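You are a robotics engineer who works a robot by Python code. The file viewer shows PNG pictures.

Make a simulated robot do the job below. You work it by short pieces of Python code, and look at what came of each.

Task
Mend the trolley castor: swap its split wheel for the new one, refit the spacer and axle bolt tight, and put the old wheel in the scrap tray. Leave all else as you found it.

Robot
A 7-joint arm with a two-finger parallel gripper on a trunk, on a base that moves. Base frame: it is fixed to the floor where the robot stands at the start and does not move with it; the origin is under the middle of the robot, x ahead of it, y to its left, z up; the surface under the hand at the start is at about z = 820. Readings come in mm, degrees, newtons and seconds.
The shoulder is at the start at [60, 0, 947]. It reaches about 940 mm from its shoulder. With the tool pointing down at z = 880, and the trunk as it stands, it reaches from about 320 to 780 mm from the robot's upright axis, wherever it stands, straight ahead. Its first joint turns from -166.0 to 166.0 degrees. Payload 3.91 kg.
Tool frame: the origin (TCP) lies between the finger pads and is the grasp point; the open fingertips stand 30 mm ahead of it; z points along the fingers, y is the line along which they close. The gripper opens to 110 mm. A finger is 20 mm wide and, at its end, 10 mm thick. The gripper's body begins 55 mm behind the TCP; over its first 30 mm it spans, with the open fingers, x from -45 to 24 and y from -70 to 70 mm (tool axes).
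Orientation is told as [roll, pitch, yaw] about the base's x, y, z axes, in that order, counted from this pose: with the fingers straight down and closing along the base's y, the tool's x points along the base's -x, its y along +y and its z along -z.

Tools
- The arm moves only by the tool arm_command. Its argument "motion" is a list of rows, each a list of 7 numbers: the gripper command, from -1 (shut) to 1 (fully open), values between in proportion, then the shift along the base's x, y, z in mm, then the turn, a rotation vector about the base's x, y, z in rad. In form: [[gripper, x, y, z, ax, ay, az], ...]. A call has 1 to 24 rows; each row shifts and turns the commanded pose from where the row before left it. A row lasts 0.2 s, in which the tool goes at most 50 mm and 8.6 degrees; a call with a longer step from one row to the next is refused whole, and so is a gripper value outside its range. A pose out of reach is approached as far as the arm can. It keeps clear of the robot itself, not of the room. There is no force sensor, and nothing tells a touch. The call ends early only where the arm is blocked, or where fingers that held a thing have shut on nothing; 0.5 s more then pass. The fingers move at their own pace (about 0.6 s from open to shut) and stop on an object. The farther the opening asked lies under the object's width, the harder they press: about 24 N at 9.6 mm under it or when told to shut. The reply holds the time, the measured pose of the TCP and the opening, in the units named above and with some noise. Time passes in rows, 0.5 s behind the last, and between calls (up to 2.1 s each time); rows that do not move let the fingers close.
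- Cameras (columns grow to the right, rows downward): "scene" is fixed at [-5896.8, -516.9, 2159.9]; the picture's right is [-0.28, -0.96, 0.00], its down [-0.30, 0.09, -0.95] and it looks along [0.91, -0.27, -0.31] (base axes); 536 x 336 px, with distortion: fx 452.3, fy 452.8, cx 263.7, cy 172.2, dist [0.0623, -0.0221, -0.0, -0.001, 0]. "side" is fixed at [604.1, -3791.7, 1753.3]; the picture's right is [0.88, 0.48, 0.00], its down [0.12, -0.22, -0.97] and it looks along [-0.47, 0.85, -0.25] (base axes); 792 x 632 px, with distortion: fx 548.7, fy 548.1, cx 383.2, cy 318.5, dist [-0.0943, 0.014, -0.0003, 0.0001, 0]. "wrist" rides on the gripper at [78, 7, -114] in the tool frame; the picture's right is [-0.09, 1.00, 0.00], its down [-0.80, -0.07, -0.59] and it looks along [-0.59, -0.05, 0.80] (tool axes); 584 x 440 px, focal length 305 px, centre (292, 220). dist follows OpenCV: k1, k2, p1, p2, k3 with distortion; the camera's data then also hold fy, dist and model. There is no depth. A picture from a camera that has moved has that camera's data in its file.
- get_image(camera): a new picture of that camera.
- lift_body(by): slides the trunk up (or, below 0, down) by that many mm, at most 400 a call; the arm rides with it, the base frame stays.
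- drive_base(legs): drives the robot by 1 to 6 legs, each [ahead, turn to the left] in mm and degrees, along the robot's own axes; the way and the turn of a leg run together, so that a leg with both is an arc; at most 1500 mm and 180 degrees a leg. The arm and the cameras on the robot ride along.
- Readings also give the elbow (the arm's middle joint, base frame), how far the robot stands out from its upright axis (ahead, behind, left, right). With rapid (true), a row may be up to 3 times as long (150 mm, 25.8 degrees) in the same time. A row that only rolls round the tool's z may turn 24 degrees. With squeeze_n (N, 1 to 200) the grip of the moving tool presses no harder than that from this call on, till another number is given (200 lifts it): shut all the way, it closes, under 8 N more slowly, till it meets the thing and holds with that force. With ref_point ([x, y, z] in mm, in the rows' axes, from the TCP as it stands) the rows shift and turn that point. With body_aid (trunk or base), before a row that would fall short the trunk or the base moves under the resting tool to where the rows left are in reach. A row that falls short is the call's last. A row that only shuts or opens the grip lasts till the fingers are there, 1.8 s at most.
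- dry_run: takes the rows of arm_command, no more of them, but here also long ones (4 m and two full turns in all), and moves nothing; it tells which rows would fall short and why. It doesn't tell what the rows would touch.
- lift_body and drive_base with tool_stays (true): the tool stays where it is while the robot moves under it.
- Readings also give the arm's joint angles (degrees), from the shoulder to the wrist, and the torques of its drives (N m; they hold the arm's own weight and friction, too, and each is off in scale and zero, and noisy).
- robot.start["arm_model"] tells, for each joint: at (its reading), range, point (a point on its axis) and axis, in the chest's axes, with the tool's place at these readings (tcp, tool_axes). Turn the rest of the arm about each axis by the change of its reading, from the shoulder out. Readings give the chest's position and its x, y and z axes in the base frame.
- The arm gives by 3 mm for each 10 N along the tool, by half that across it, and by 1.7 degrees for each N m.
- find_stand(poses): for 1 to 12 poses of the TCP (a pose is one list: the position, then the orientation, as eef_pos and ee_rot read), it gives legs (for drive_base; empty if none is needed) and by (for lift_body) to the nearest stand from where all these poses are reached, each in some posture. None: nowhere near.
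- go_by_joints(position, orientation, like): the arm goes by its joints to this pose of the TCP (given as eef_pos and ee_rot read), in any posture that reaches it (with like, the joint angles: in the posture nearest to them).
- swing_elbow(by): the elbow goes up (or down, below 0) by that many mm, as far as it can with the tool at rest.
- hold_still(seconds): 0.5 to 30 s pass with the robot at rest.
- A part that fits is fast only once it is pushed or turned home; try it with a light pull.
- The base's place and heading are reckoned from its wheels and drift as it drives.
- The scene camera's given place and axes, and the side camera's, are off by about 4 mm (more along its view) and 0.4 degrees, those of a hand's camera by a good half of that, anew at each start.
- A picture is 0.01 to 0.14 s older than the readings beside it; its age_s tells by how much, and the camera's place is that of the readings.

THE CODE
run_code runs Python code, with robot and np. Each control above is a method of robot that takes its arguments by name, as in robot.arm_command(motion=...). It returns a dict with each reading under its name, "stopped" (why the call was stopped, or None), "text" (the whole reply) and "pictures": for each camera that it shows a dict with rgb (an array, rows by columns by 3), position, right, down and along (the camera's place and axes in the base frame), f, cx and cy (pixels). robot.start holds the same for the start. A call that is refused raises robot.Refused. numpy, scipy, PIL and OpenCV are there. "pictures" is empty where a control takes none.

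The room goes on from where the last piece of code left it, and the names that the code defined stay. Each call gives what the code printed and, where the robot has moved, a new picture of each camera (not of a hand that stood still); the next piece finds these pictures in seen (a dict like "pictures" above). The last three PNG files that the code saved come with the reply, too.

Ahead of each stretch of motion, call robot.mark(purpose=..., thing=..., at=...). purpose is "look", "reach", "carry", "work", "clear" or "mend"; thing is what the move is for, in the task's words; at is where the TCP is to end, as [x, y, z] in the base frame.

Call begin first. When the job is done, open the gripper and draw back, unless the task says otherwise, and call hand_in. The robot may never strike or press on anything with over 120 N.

Request:
begin()

```text
The code runs in /workdir/runs/start0.
clock: 0.0
eef_pos: [387.6, 138.1, 1072.6]
ee_rot: [0.0, 0.0, -0.1]
grip_width: 110.0
joint angles: [-24.1, -4.5, -1.2, 109.1, -0.1, 75.5, 23.0]
joint torques: [0.58, -6.62, 0.42, -10.2, 0.0, 0.09, 0.0]
elbow: [65.9, 3.5, 1327.4]
trunk travel left (down, up): [-392.0, 218.0]
robot x, y, heading: [0.1, -2.3, -0.1]
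stands out: [439.0, 250.0, 258.0, 258.0]
chest position: [-0.2, -0.1, 947.2]
chest axes: [[1.0, 0.0, 0.0], [0.0, 1.0, -0.0001], [0.0, 0.0001, 1.0]]
at 0 s; pictures: scene, wrist, side
```

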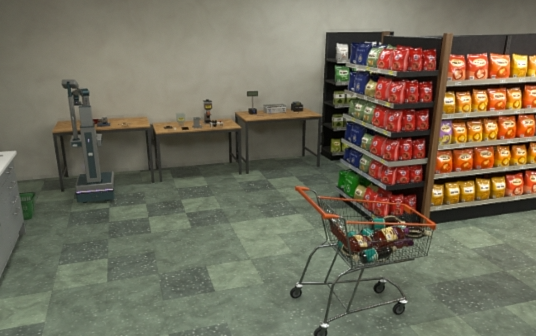

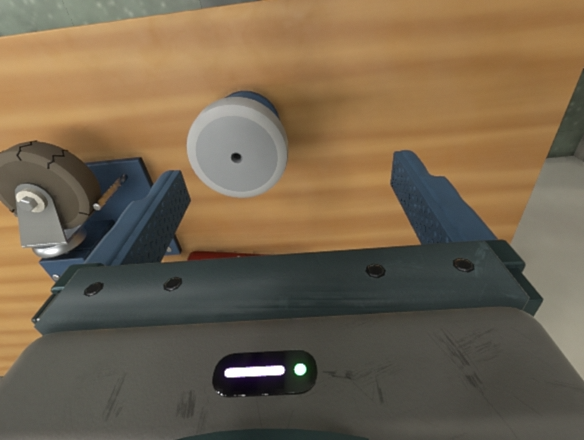

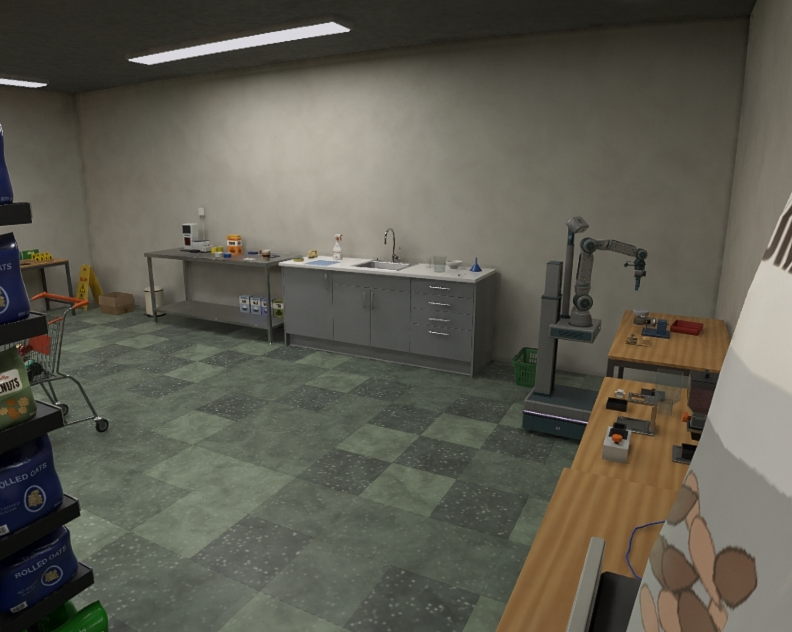

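```python
from PIL import Image
import cv2
print(robot.start.keys())
print(robot.start['arm_model'])
P=robot.start['pictures']
for k,v in P.items():
    print(k,{a:b for a,b in v.items() if a!='rgb'})
def crop(p,box,s,name):
    im=Image.fromarray(p['rgb'] if isinstance(p,dict) else p).crop(box)
    im=im.resize((int(im.width*s),int(im.height*s)),Image.BICUBIC); im.save(name)
crop(P['side'],(590,270,750,390),7,'a.png')
crop(P['wrist'],(0,0,584,440),2.2,'b.png')
crop(P['scene'],(40,70,200,170),7,'c.png')
```

```text
dict_keys(['stopped', 'text', 'clock', 'eef_pos', 'ee_rot', 'grip_width', 'joint angles', 'joint torques', 'elbow', 'trunk travel left (down, up)', 'robot x, y, heading', 'stands out', 'chest position', 'chest axes', 'pictures', 'arm_model'])
{'at': [-24.12, -4.55, -1.19, 109.09, -0.09, 75.46, 22.95], 'range': [[-164.0, 164.0], [-84.0, 118.0], [-147.0, 147.0], [2.0, 147.0], [-164.0, 164.0], [-115.0, 115.0], [-172.0, 172.0]], 'point': [[60.0, -0.1, -159.9], [60.0, -0.1, 0.1], [51.7, -3.8, 113.7], [67.2, 2.2, 381.9], [175.8, 48.1, 390.3], [387.9, 138.0, 330.6], [387.9, 138.0, 260.6]], 'axis': [[0.0, 0.0001, -1.0], [-0.4087, 0.9127, 0.0001], [-0.0724, -0.0325, 0.9968], [-0.3896, 0.921, 0.0017], [0.8913, 0.3776, -0.251], [-0.39, 0.9208, 0.0002], [0.0, 0.0002, -1.0]], 'slides': [False, False, False, False, False, False, False], 'tcp': [387.9, 138.0, 125.6], 'tool_axes': [[-1.0, 0.0, 0.0], [0.0, 1.0, 0.0002], [0.0, 0.0002, -1.0]]}
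scene {'position': array([-5896.8,  -516.9,  2159.9]), 'right': array([-0.282 , -0.9594,  0.    ]), 'down': array([-0.3016,  0.0886, -0.9493]), 'along': array([ 0.9108, -0.2677, -0.3144]), 'f': 452.3, 'cx': 263.7, 'cy': 172.2, 'fy': 452.8, 'dist': array([ 0.0623, -0.0221, -0.    , -0.001 ,  0.    ]), 'model': 'radial', 'age_s': 0.061}
wrist {'position': array([ 310. ,  144.3, 1186.8]), 'right': array([ 8.95e-02,  9.96e-01, -2.00e-04]), 'down': array([ 0.8007, -0.0718,  0.5947]), 'along': array([ 0.5923, -0.0534, -0.8039]), 'f': 304.8, 'cx': 292.0, 'cy': 220.0, 'age_s': 0.026}
side {'position': array([  604.1, -3791.7,  1753.3]), 'right': array([0.8765, 0.4814, 0.    ]), 'down': array([ 0.1194, -0.2174, -0.9688]), 'along': array([-0.4663,  0.8491, -0.248 ]), 'f': 548.7, 'cx': 383.2, 'cy': 318.5, 'fy': 548.1, 'dist': array([-0.0943,  0.014 , -0.0003,  0.0001,  0.    ]), 'model': 'radial', 'age_s': 0.096}
at 0 s; pictures: a.png, b.png, c.png
```

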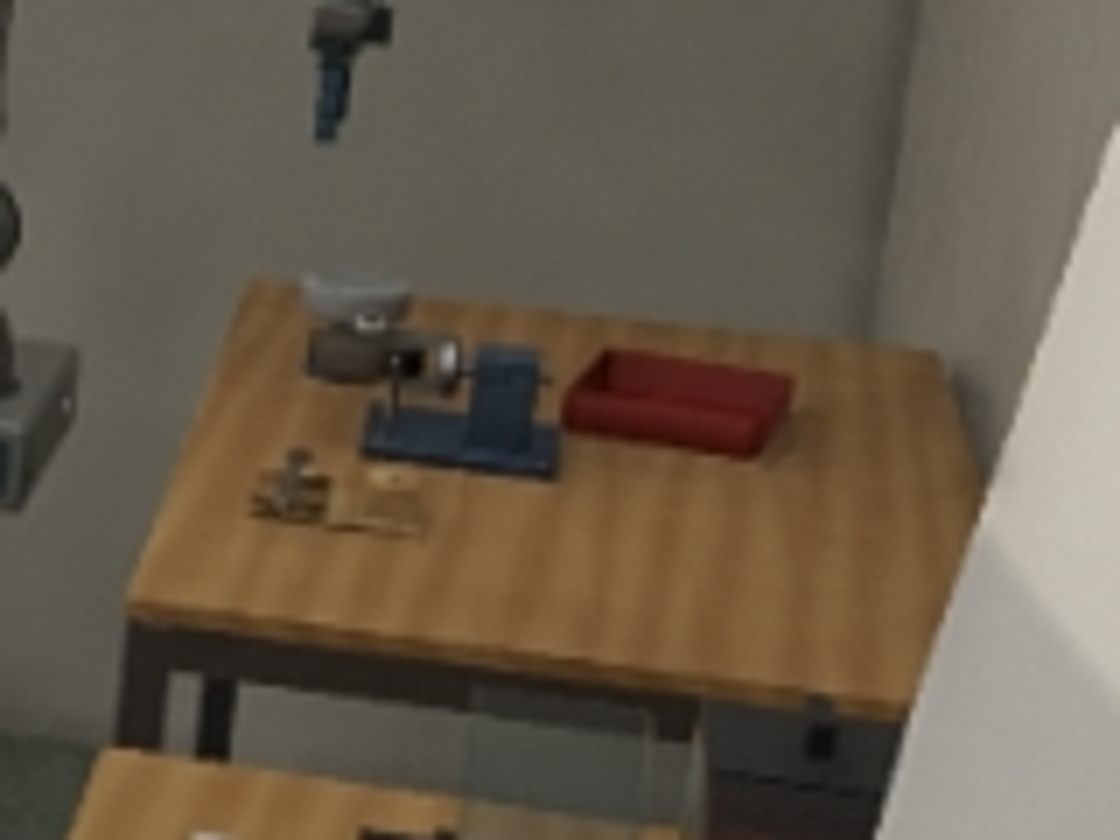

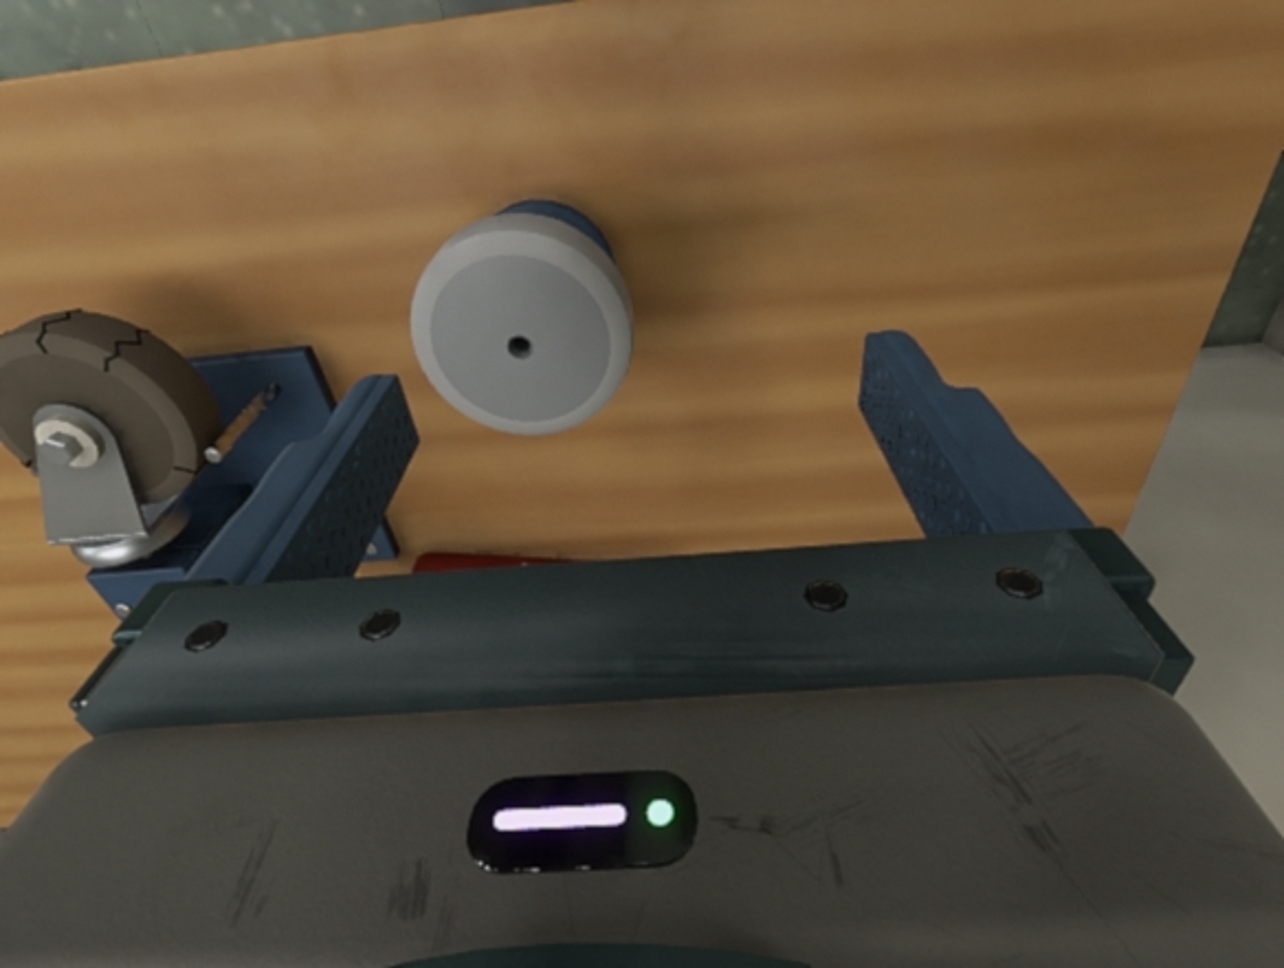

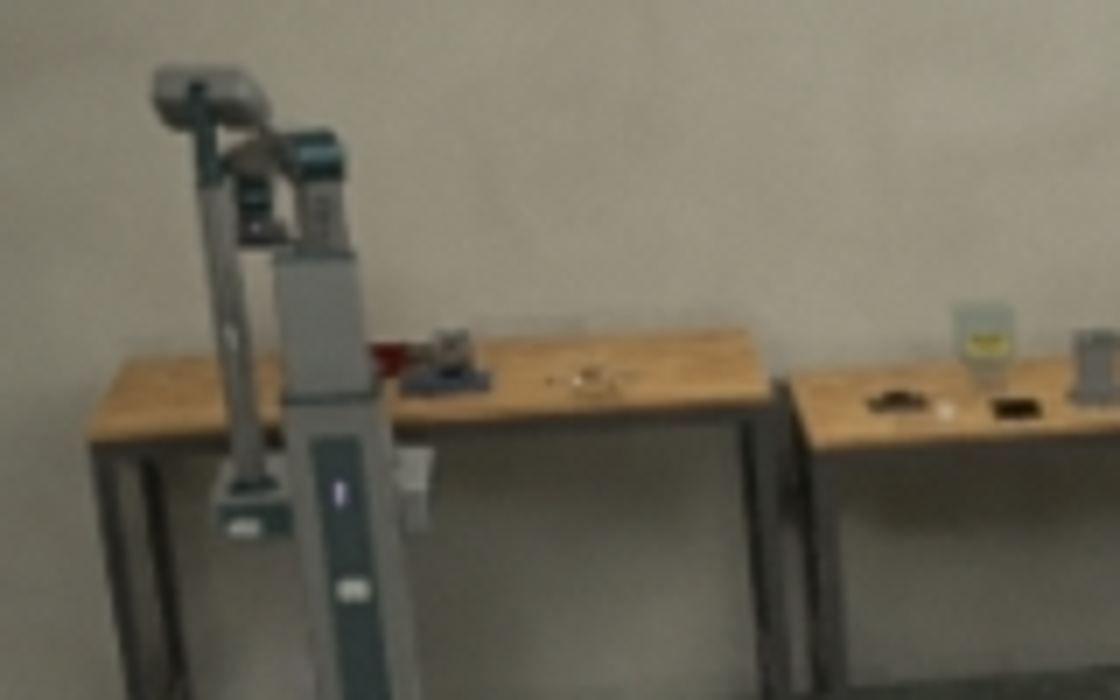

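```python
from scipy.spatial.transform import Rotation as Rot
def ray(p,u,v):
    fx=p['f']; fy=p.get('fy',fx)
    if 'dist' in p:
        K=np.array([[fx,0,p['cx']],[0,fy,p['cy']],[0,0,1]])
        x,y=cv2.undistortPoints(np.array([[[u,v]]],float),K,np.array(p['dist'],float))[0,0]
    else: x=(u-p['cx'])/fx; y=(v-p['cy'])/fy
    d=x*np.array(p['right'])+y*np.array(p['down'])+np.array(p['along'])
    return np.array(p['position'],float),d/np.linalg.norm(d)
def onz(p,u,v,z):
    o,d=ray(p,u,v); return o+d*(z-o[2])/d[2]
def proj(p,X):
    X=np.atleast_2d(np.array(X,float))-np.array(p['position'])
    c=np.stack([X@p['right'],X@p['down'],X@p['along']],1)
    fx=p['f']; fy=p.get('fy',fx)
    K=np.array([[fx,0,p['cx']],[0,fy,p['cy']],[0,0,1]])
    return cv2.projectPoints(c,np.zeros(3),np.zeros(3),K,np.array(p.get('dist',np.zeros(5)),float))[0][:,0]
def tri(obs):
    A=np.zeros((3,3));b=np.zeros(3)
    for p,u,v in obs:
        o,d=ray(p,u,v); M=np.eye(3)-np.outer(d,d); A+=M;b+=M@o
    X=np.linalg.solve(A,b)
    return X,[np.round(proj(p,X)[0]-[u,v],1) for p,u,v in obs]
def avg(cam,n=8):
    ims=[robot.get_image(camera=cam)['pictures'][cam] for _ in range(n)]
    p=dict(ims[-1]); p['rgb']=np.mean([i['rgb'].astype(float) for i in ims],0).round().astype(np.uint8)
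    for k in ['position','right','down','along']: p[k]=np.mean([i[k] for i in ims],0)
    return p
np.set_printoptions(precision=2,suppress=True)
S0=avg('side',10); W0=avg('wrist',6); C0=avg('scene',10)
crop(S0,(615,300,715,355),12,'a.png')
crop(W0,(0,110,220,300),6,'b.png')
crop(C0,(85,108,145,138),18,'c.png')
print(tri([(W0,236,157.5),(S0,590+358/7,270+277/7)]))
print(tri([(W0,27,202),(S0,590+371/7,270+316/7)]))
for n,(a,b) in dict(t1=(130,603),t2=(250,283),it1=(290,505),it2=(385,515),tray1=(565,425),tray2=(750,455),fix1=(362,452),fix2=(555,477)).items():
    print(n,onz(S0,590+a/7,270+b/7,820))
```

```text
(array([431.2 ,  81.25, 923.  ]), [array([0.9, 3.8]), array([-0.5,  0.1])])
(array([ 455.05, -132.36,  934.24]), [array([1.5, 3.8]), array([-0.6,  0.2])])
t1 [ 332.26 -732.15  820.  ]
t2 [310.67 481.08 820.  ]
it1 [ 422.28 -383.14  820.  ]
it2 [ 498.41 -375.94  820.  ]
tray1 [631.69  17.75 820.  ]
tray2 [788.67 -12.31 820.  ]
fix1 [ 466.39 -173.35  820.  ]
fix2 [ 627.86 -177.5   820.  ]
at 0 s; pictures: a.png, b.png, c.png
```

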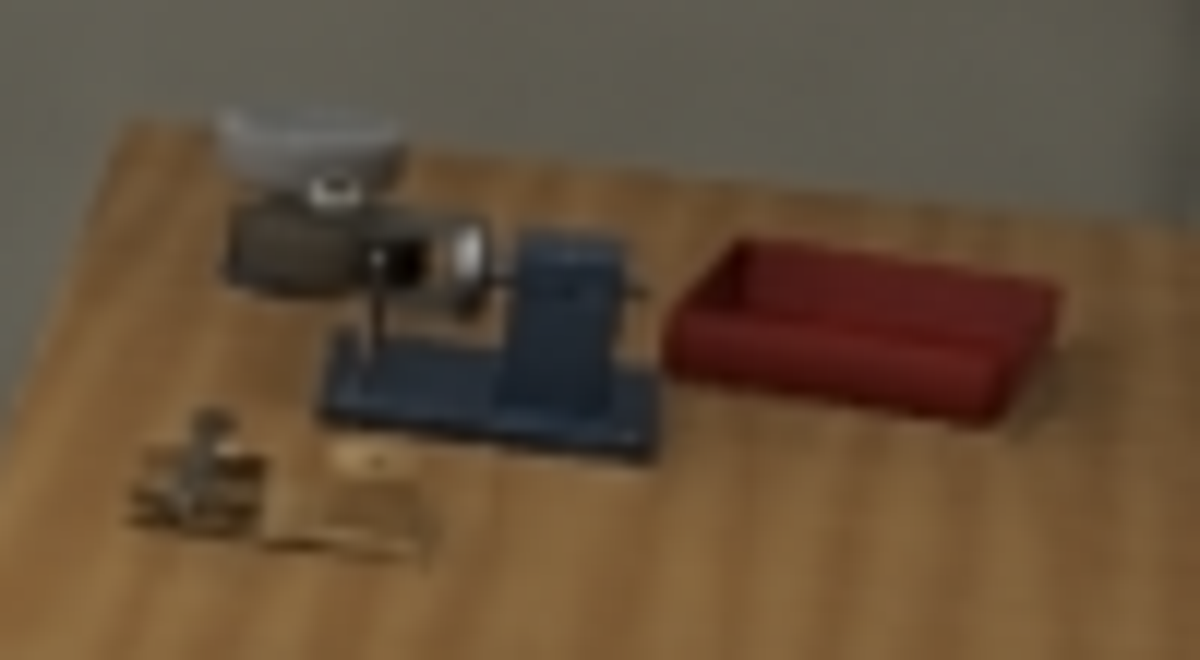

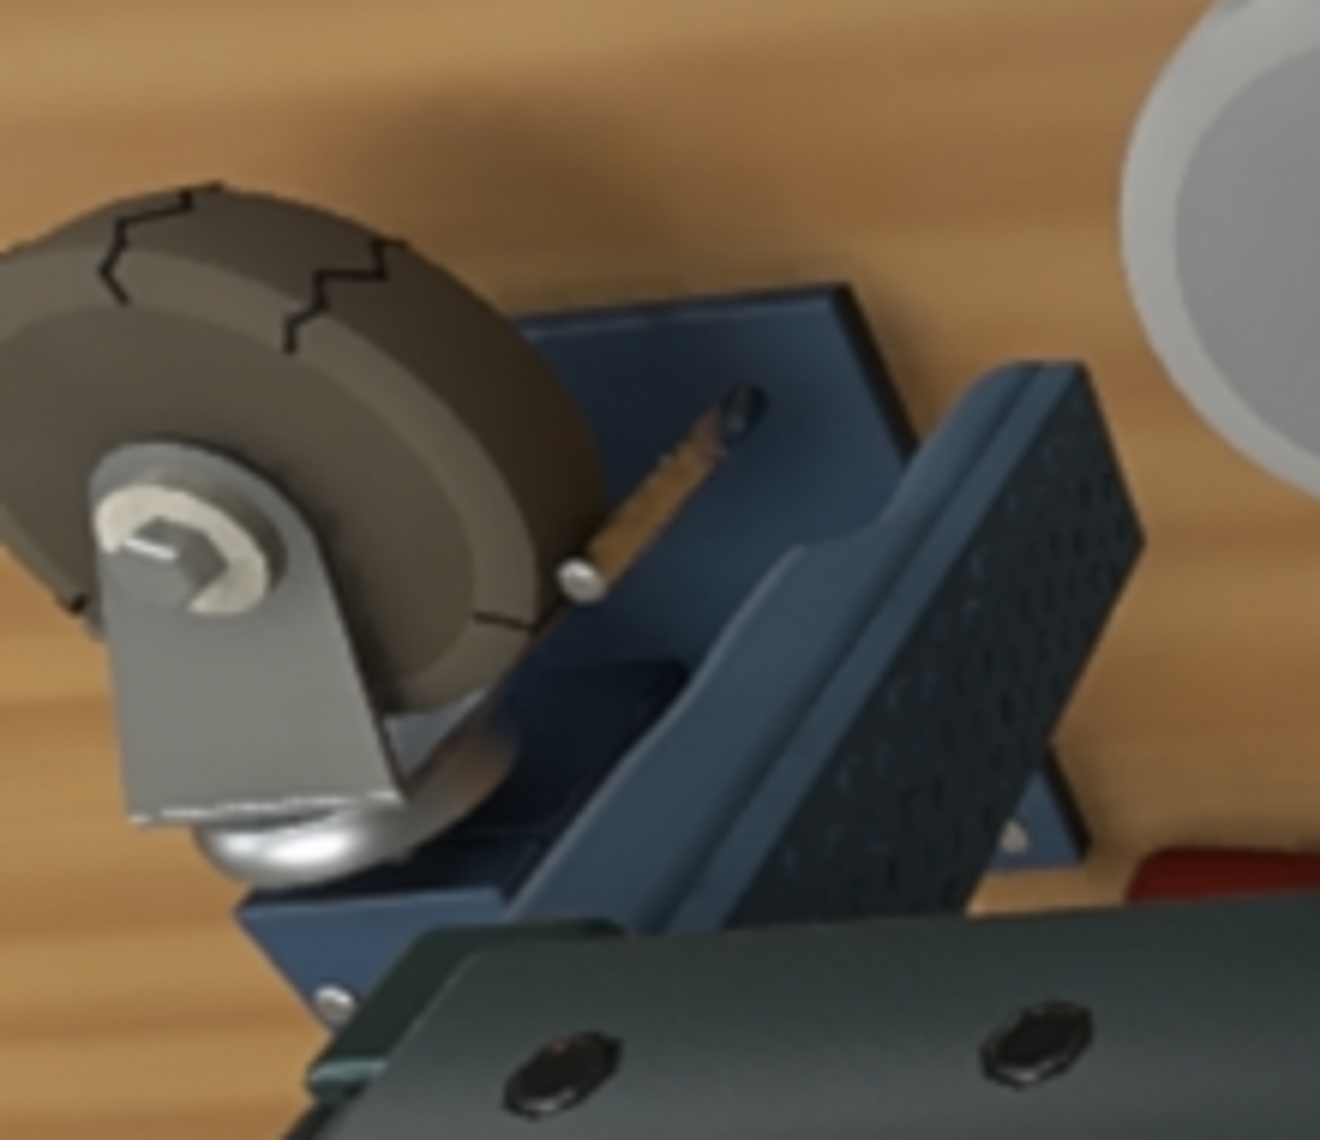

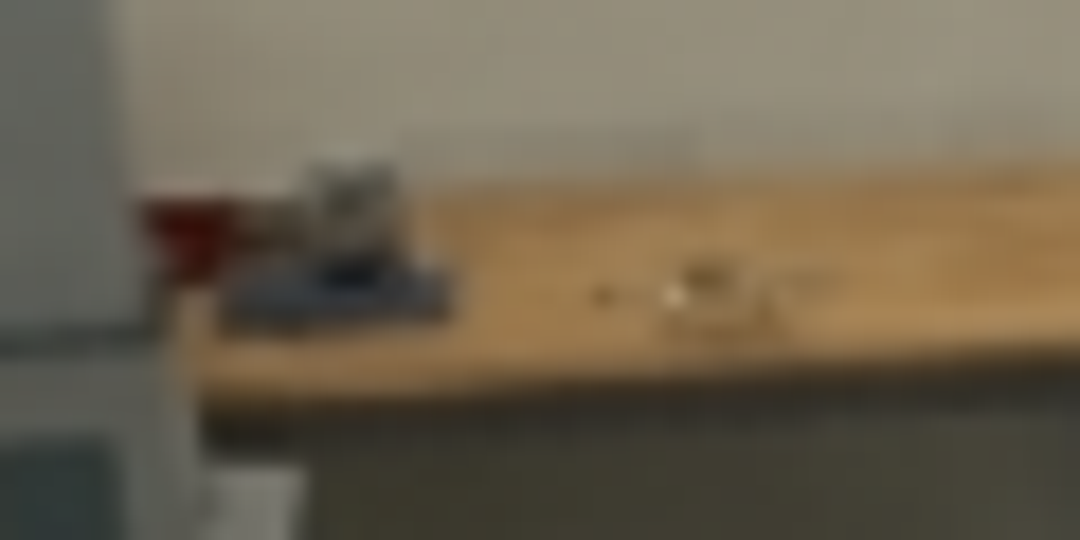

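```python
R0=np.diag([-1.,1,-1])
def Rof(rpy): return Rot.from_euler('xyz',rpy,degrees=True).as_matrix()@R0
def rpyof(R): return Rot.from_matrix(R@R0.T).as_euler('xyz',degrees=True)
st=dict(p=np.array(robot.start['eef_pos'],float),R=Rof([0,0,0]),g=1.0)
def gw(w): return float(np.clip(w/55-1,-1,1))
def rows_to(p0,Ra,g0,p1,Rb,g1,step=40,ang=7.5,n=None):
    d=np.array(p1,float)-p0; rv=Rot.from_matrix(Rb@Ra.T).as_rotvec()
    if n is None: n=max(1,int(np.ceil(np.linalg.norm(d)/step)),int(np.ceil(np.degrees(np.linalg.norm(rv))/ang)))
    return [[g0+(g1-g0)*(i+1)/n,*(d/n),*(rv/n)] for i in range(n)]
def show(r):
    print('t',r['clock'],'pos',r['eef_pos'],'rot',r['ee_rot'],'w',r['grip_width'],'stop',r['stopped']); print('  q',r['joint angles'],'tau',r['joint torques'])
def path(wps,step=40,ang=7.5,**kw):
    global last
    rows=[];p,R,g=st['p'].copy(),st['R'].copy(),st['g']
    for w in wps:
        p1=np.array(w.get('p',p),float); R1=w['R'] if 'R' in w else (Rof(w['rpy']) if 'rpy' in w else R); g1=gw(w['w']) if 'w' in w else g
        rows+=rows_to(p,R,g,p1,R1,g1,w.get('step',step),w.get('ang',ang),w.get('n'))
        p,R,g=p1,R1,g1
    for i in range(0,len(rows),24):
        last=robot.arm_command(motion=[[float(x) for x in r] for r in rows[i:i+24]],**kw)
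        if last['stopped']:
            print('STOPPED',last['text']); st.update(p=np.array(last['eef_pos'],float),R=Rof(last['ee_rot']),g=g); return last
    st.update(p=p,R=R,g=g); show(last); return last
robot.mark(purpose='reach',thing='spanner for the axle bolt',at=[400,-340,1060])
r=path([dict(p=[394,-125,1066])])
print(r['text'], r['pictures'].keys())
W1=avg('wrist',4)
crop(W1,(0,0,584,440),2.2,'a.png')
crop(W1,(190,60,400,260),6,'b.png')
```

```text
t 1.9 pos [394.2, -124.7, 1066.7] rot [0.2, 0.0, 0.1] w 110.0 stop None
  q [-6.3, -4.6, -25.1, 109.6, -1.8, 74.7, -18.4] tau [0.48, -5.79, 0.77, -10.18, -0.18, 0.04, 0.02]
clock: 1.9
eef_pos: [394.2, -124.7, 1066.7]
ee_rot: [0.2, 0.0, 0.1]
grip_width: 110.0
joint angles: [-6.3, -4.6, -25.1, 109.6, -1.8, 74.7, -18.4]
joint torques: [0.48, -5.79, 0.77, -10.18, -0.18, 0.04, 0.02]
elbow: [66.6, -15.0, 1328.1]
joints allow a turn about the tool's z of: [190.0, -150.0]
trunk travel left (down, up): [-392.0, 218.0]
robot x, y, heading: [0.1, -2.3, -0.1]
stands out: [444.0, 250.0, 258.0, 258.0]
chest position: [-0.2, -0.1, 947.2]
chest axes: [[1.0, -0.0001, 0.0], [0.0001, 1.0, -0.0001], [0.0, 0.0001, 1.0]] dict_keys([])
at 2 s; pictures: scene, wrist, side, a.png, b.png
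```

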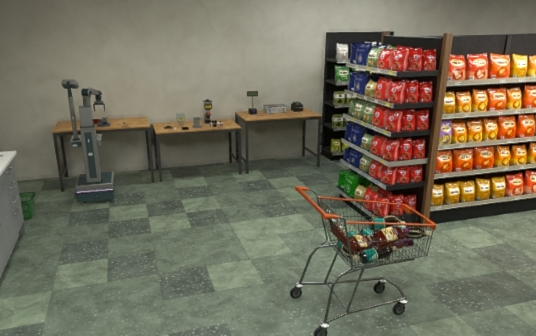

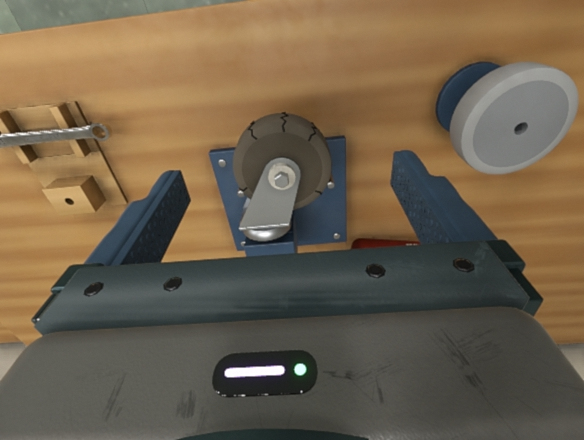

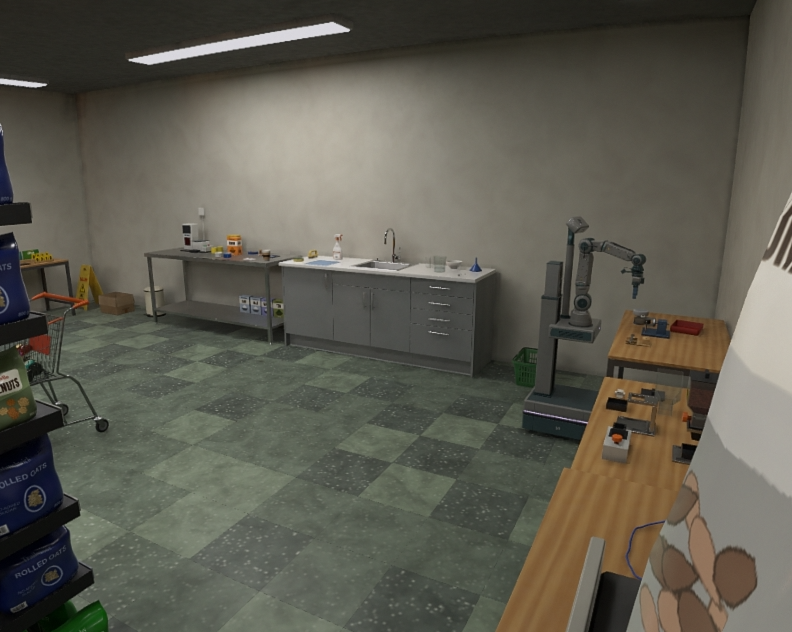

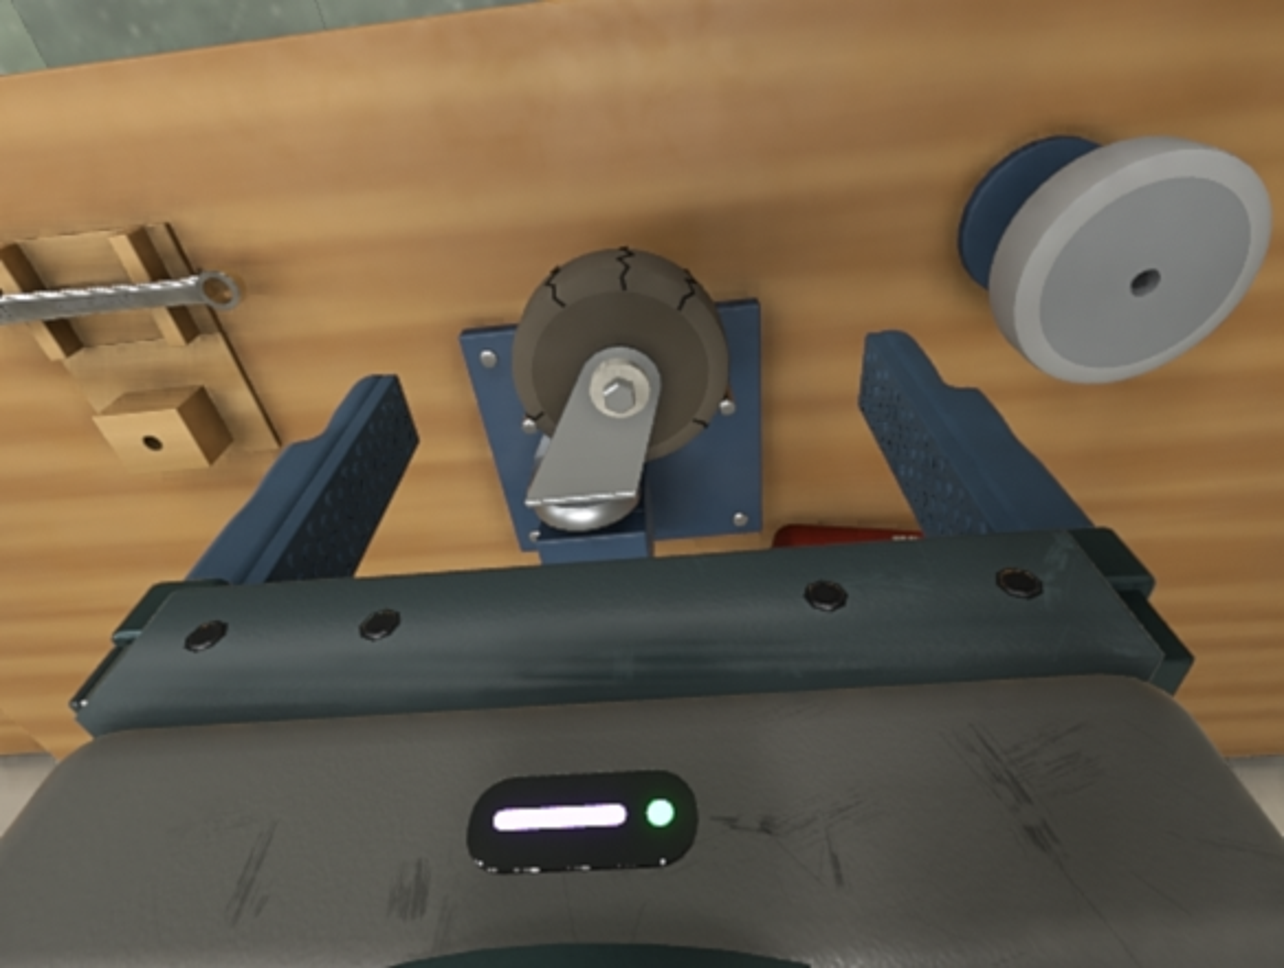

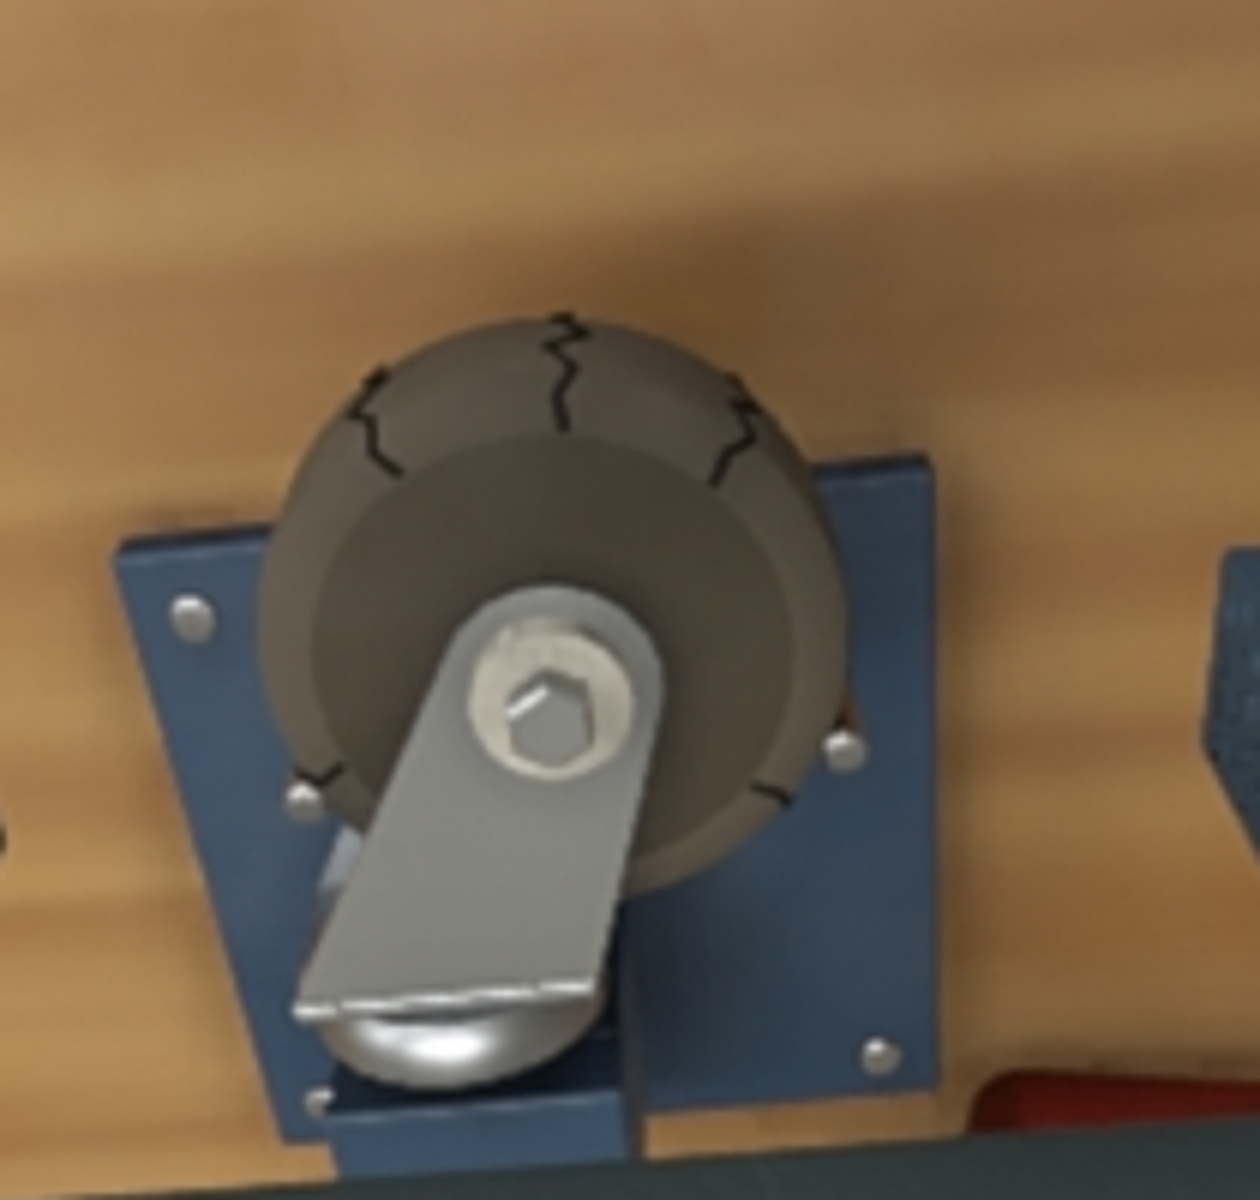

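```python
def c2(box,s,a,b): return (box[0]+a/s-0.5,box[1]+b/s-0.5)   # pixel-centre coords
f0=lambda a,b:(W0,*c2((0,110),6,a,b)); f1=lambda a,b:(W1,*c2((190,60),6,a,b))
for n,a,b in [('pinL',(580,580),(844,750)),('crack1',(128,300),(565,431)),('crack2',(291,350),(714,486)),('crack3',(476,617),(753,787)),('fork1',(130,823),(294,1012)),('fork2',(405,800),(593,988)),('plate',(835,290),(928,465)),('plate2',(1082,862),(938,1088)),('post',(238,912),(326,1118)),('hex',(145,572),(549,730)),('spacer',(182,548),(551,705))]:
    print(n,tri([f0(*a),f1(*b)]))
print('new',tri([(W0,519/2.2-.5,346/2.2-.5),(W1,1145/2.2-.5,282/2.2-.5)]))
for n,a,b,z in [('ring',220,290,850),('hole',152,443,860),('board',280,447,825),('board2',170,222,825)]:
    print(n,onz(W1,a/2.2,b/2.2,z))
crop(W1,(0,85,150,225),8,'a.png')
crop(W1,(255,150,310,205),20,'b.png')
crop(W0,(5,175,60,230),20,'c.png')
```

```text
pinL (array([480.99, -92.47, 901.74]), [array([-0., -0.]), array([0., 0.])])
crack1 (array([ 416.9 , -134.92,  908.68]), [array([0. , 0.2]), array([ 0. , -0.2])])
crack2 (array([ 427.61, -112.71,  909.23]), [array([-0.,  0.]), array([ 0., -0.])])
crack3 (array([ 482.44, -109.01,  909.56]), [array([-0. , -0.1]), array([0. , 0.1])])
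fork1 (array([ 519.47, -195.71,  916.04]), [array([-0.1, -0.3]), array([0. , 0.3])])
fork2 (array([ 519.93, -140.34,  914.49]), [array([-0. , -0.2]), array([0. , 0.2])])
plate (array([460.87, -67.25, 824.39]), [array([0.1, 0.3]), array([ 0. , -0.4])])
plate2 (array([623.65, -63.1 , 828.59]), [array([-0. ,  0.2]), array([ 0. , -0.2])])
post (array([ 550.06, -196.11,  910.2 ]), [array([-0.,  0.]), array([ 0., -0.])])
hex (array([ 456.21, -141.14,  930.28]), [array([0. , 0.3]), array([-0. , -0.4])])
spacer (array([ 456.64, -141.07,  921.8 ]), [array([-0. ,  0.1]), array([ 0. , -0.1])])
new (array([431.43,  78.06, 911.93]), [array([-0.,  0.]), array([ 0., -0.])])
ring [ 420.86 -342.16  850.  ]
hole [ 500.33 -415.02  860.  ]
board [ 530.35 -367.96  825.  ]
board2 [ 391.98 -368.01  825.  ]
at 2 s; pictures: a.png, b.png, c.png
```

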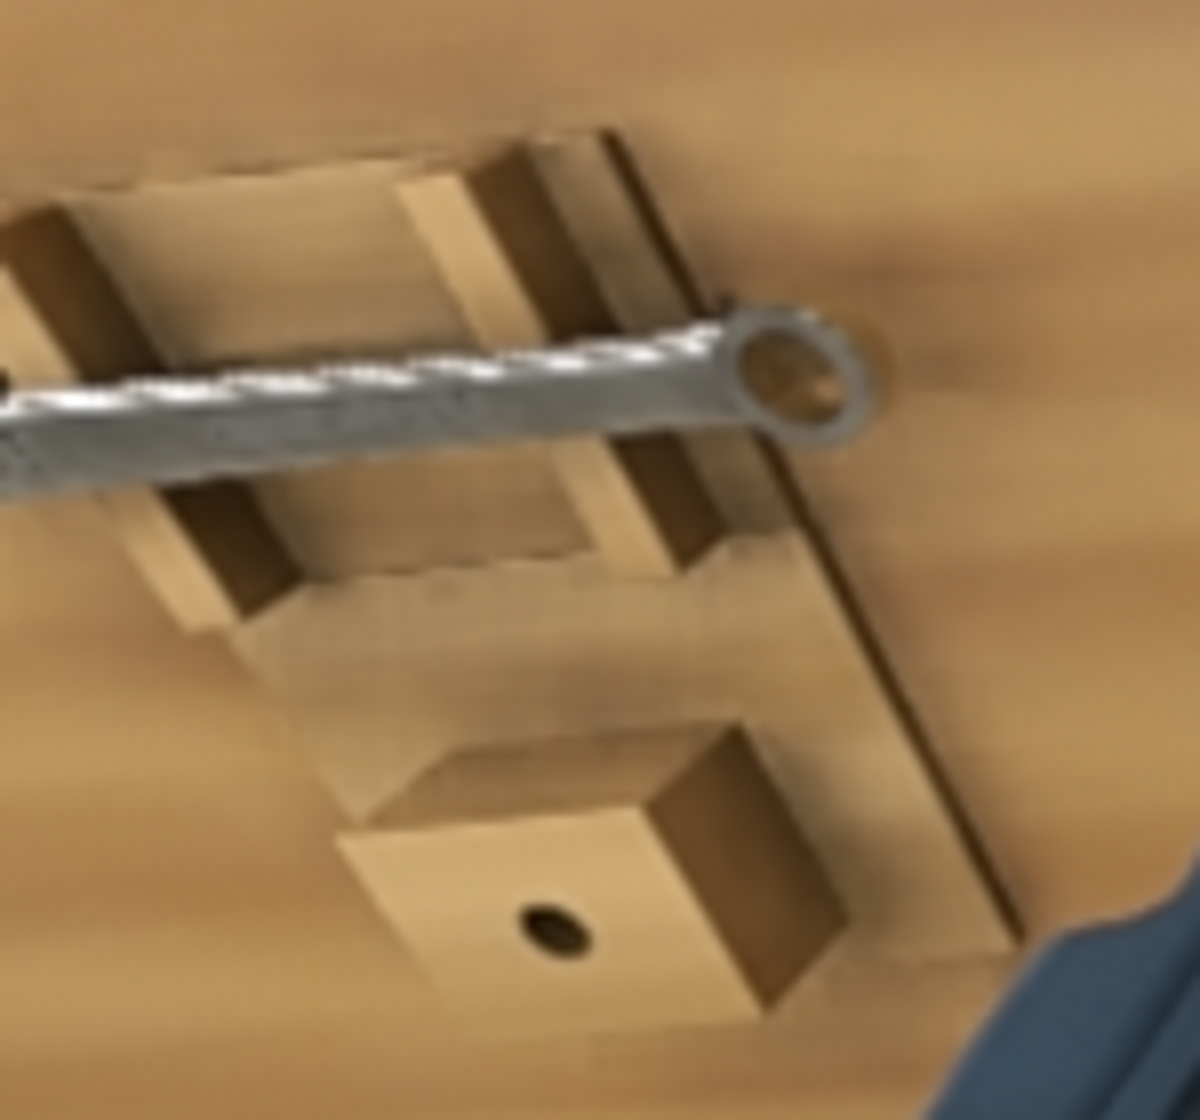

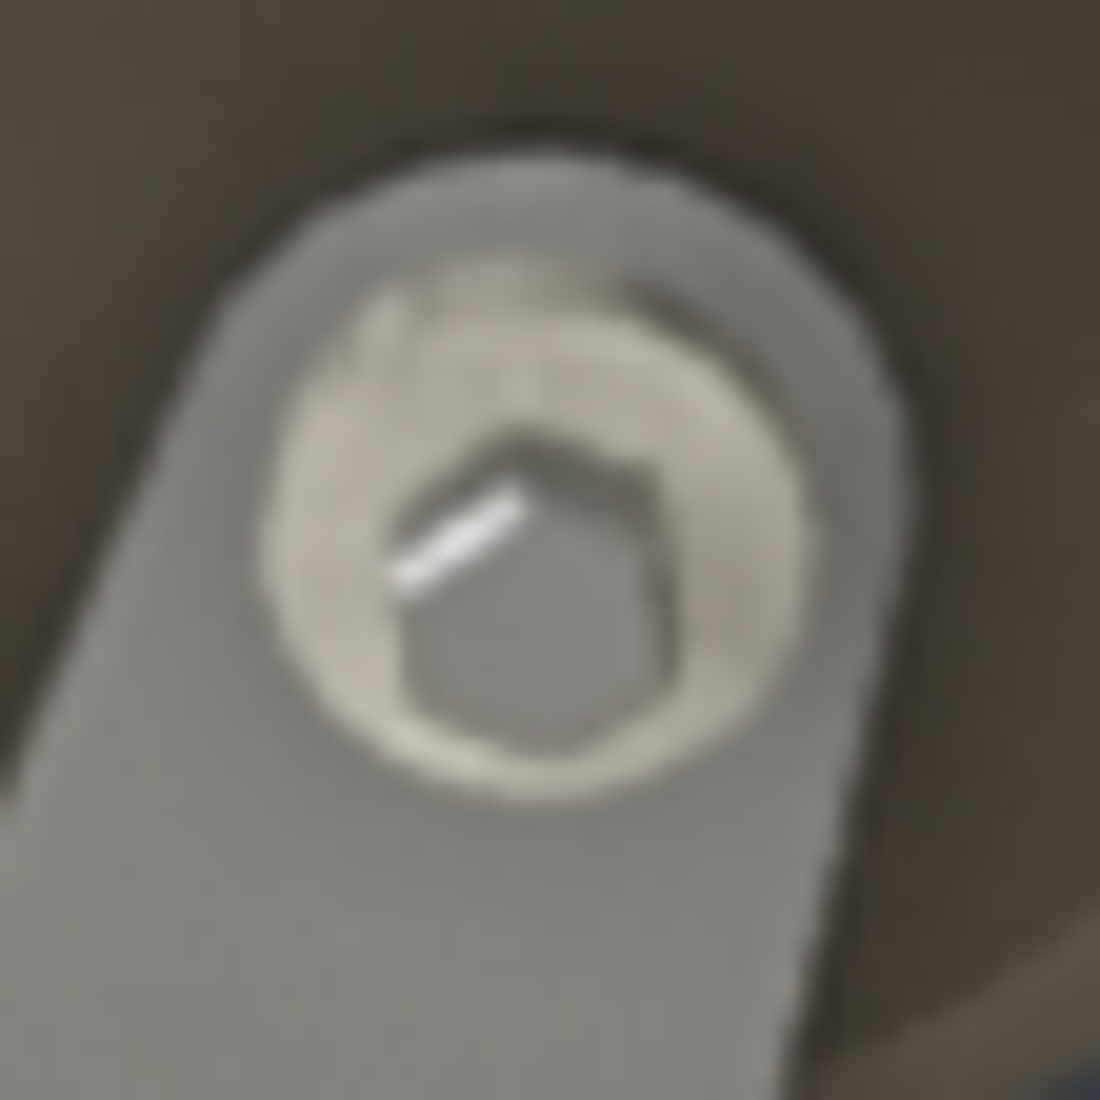

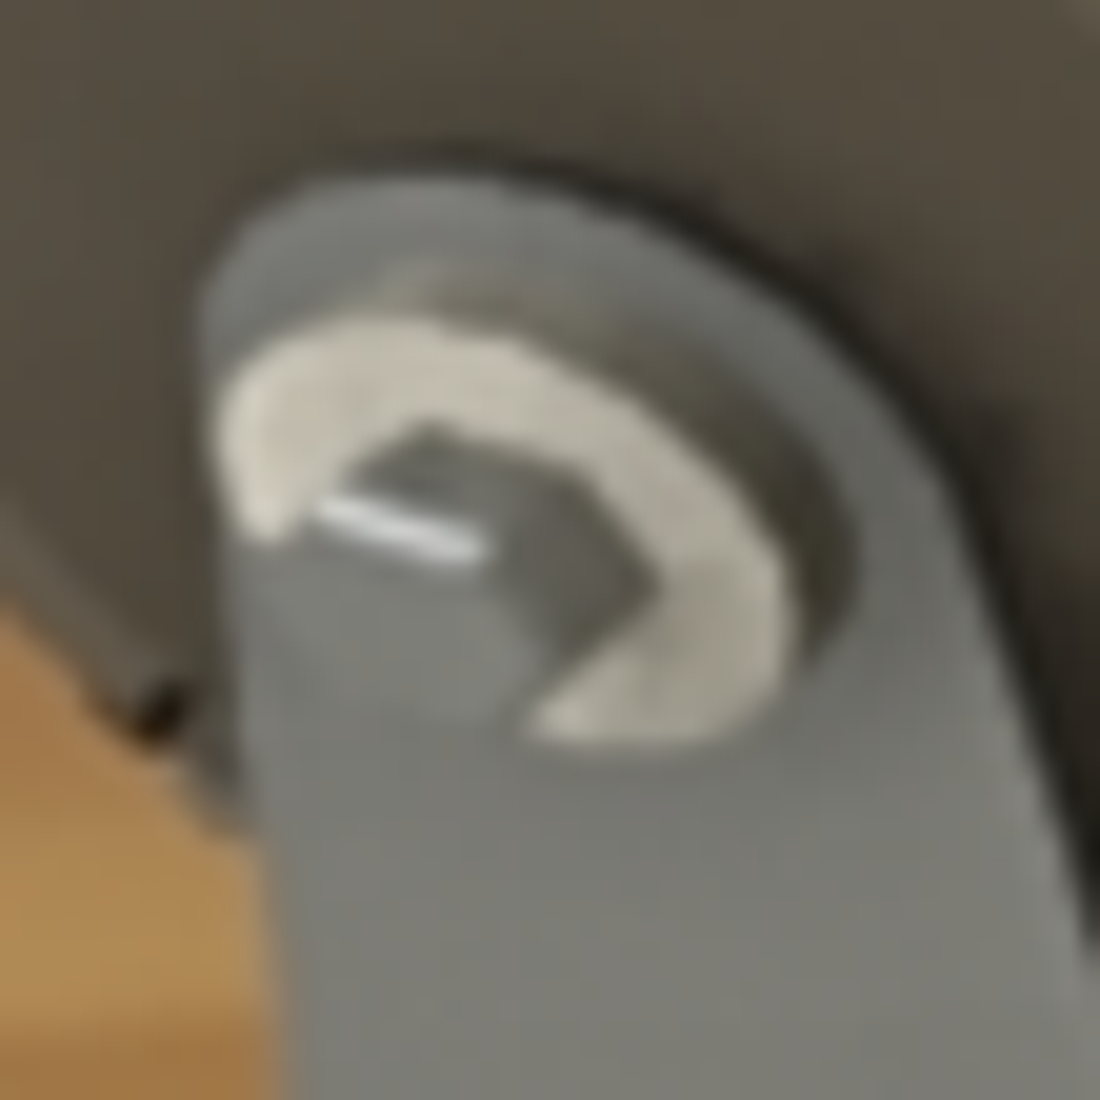

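```python
def snap(n=5):
    rs=[robot.get_image(camera='wrist') for _ in range(n)]
    ims=[r['pictures']['wrist'] for r in rs]
    p=dict(ims[-1]); p['f32']=np.mean([i['rgb'].astype(np.float32) for i in ims],0); p['rgb']=p['f32'].round().astype(np.uint8)
    for k in ['position','right','down','along']: p[k]=np.mean([i[k] for i in ims],0)
    if 'eef_pos' in rs[0]:
        p['tp']=np.mean([r['eef_pos'] for r in rs],0); p['tR']=Rot.from_matrix([Rof(r['ee_rot']) for r in rs]).mean().as_matrix()
        p['w']=np.mean([r['grip_width'] for r in rs]); p['tau']=np.mean([r['joint torques'] for r in rs],0); p['q']=np.mean([r['joint angles'] for r in rs],0)
    p['raw']=[(r.get('eef_pos'),r.get('ee_rot'),i['position'],i['right']) for r,i in zip(rs,ims)]
    return p
W1=snap(6); print(W1['raw'])
robot.mark(purpose='reach',thing='spanner for the axle bolt',at=[421,-405,950])
r=path([dict(p=[408,-265,1020],rpy=[0,0,-42],w=75)])
W2=snap()
r=path([dict(p=[421,-405,950],rpy=[0,0,-90],w=40)])
W3=snap()
crop(W2,(0,0,584,300),2.4,'a.png')
crop(W3,(130,0,450,280),4,'b.png')
```

```text
[(None, None, array([ 317.4, -119.3, 1182.2]), array([0.09, 1.  , 0.  ])), (None, None, array([ 317.4, -119.3, 1182.2]), array([0.09, 1.  , 0.  ])), (None, None, array([ 317.4, -119.3, 1182.2]), array([0.09, 1.  , 0.  ])), (None, None, array([ 317.4, -119.3, 1182.2]), array([0.09, 1.  , 0.  ])), (None, None, array([ 317.4, -119.3, 1182.2]), array([0.09, 1.  , 0.  ])), (None, None, array([ 317.4, -119.3, 1182.2]), array([0.09, 1.  , 0.  ]))]
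t 3.5 pos [408.3, -265.6, 1019.0] rot [0.3, 0.1, -42.1] w 75.2 stop None
  q [6.5, 11.0, -35.6, 101.9, 7.0, 69.5, -2.1] tau [-0.06, -9.87, -0.25, -9.99, -0.18, -0.02, 0.01]
t 5.2 pos [422.4, -406.2, 950.3] rot [-0.2, 0.3, -89.9] w 40.0 stop None
  q [19.2, 33.8, -43.4, 86.7, 24.1, 69.5, 23.5] tau [0.68, -14.42, -2.21, -8.88, 0.05, 0.0, -0.04]
at 5 s; pictures: scene, wrist, side, a.png, b.png
```

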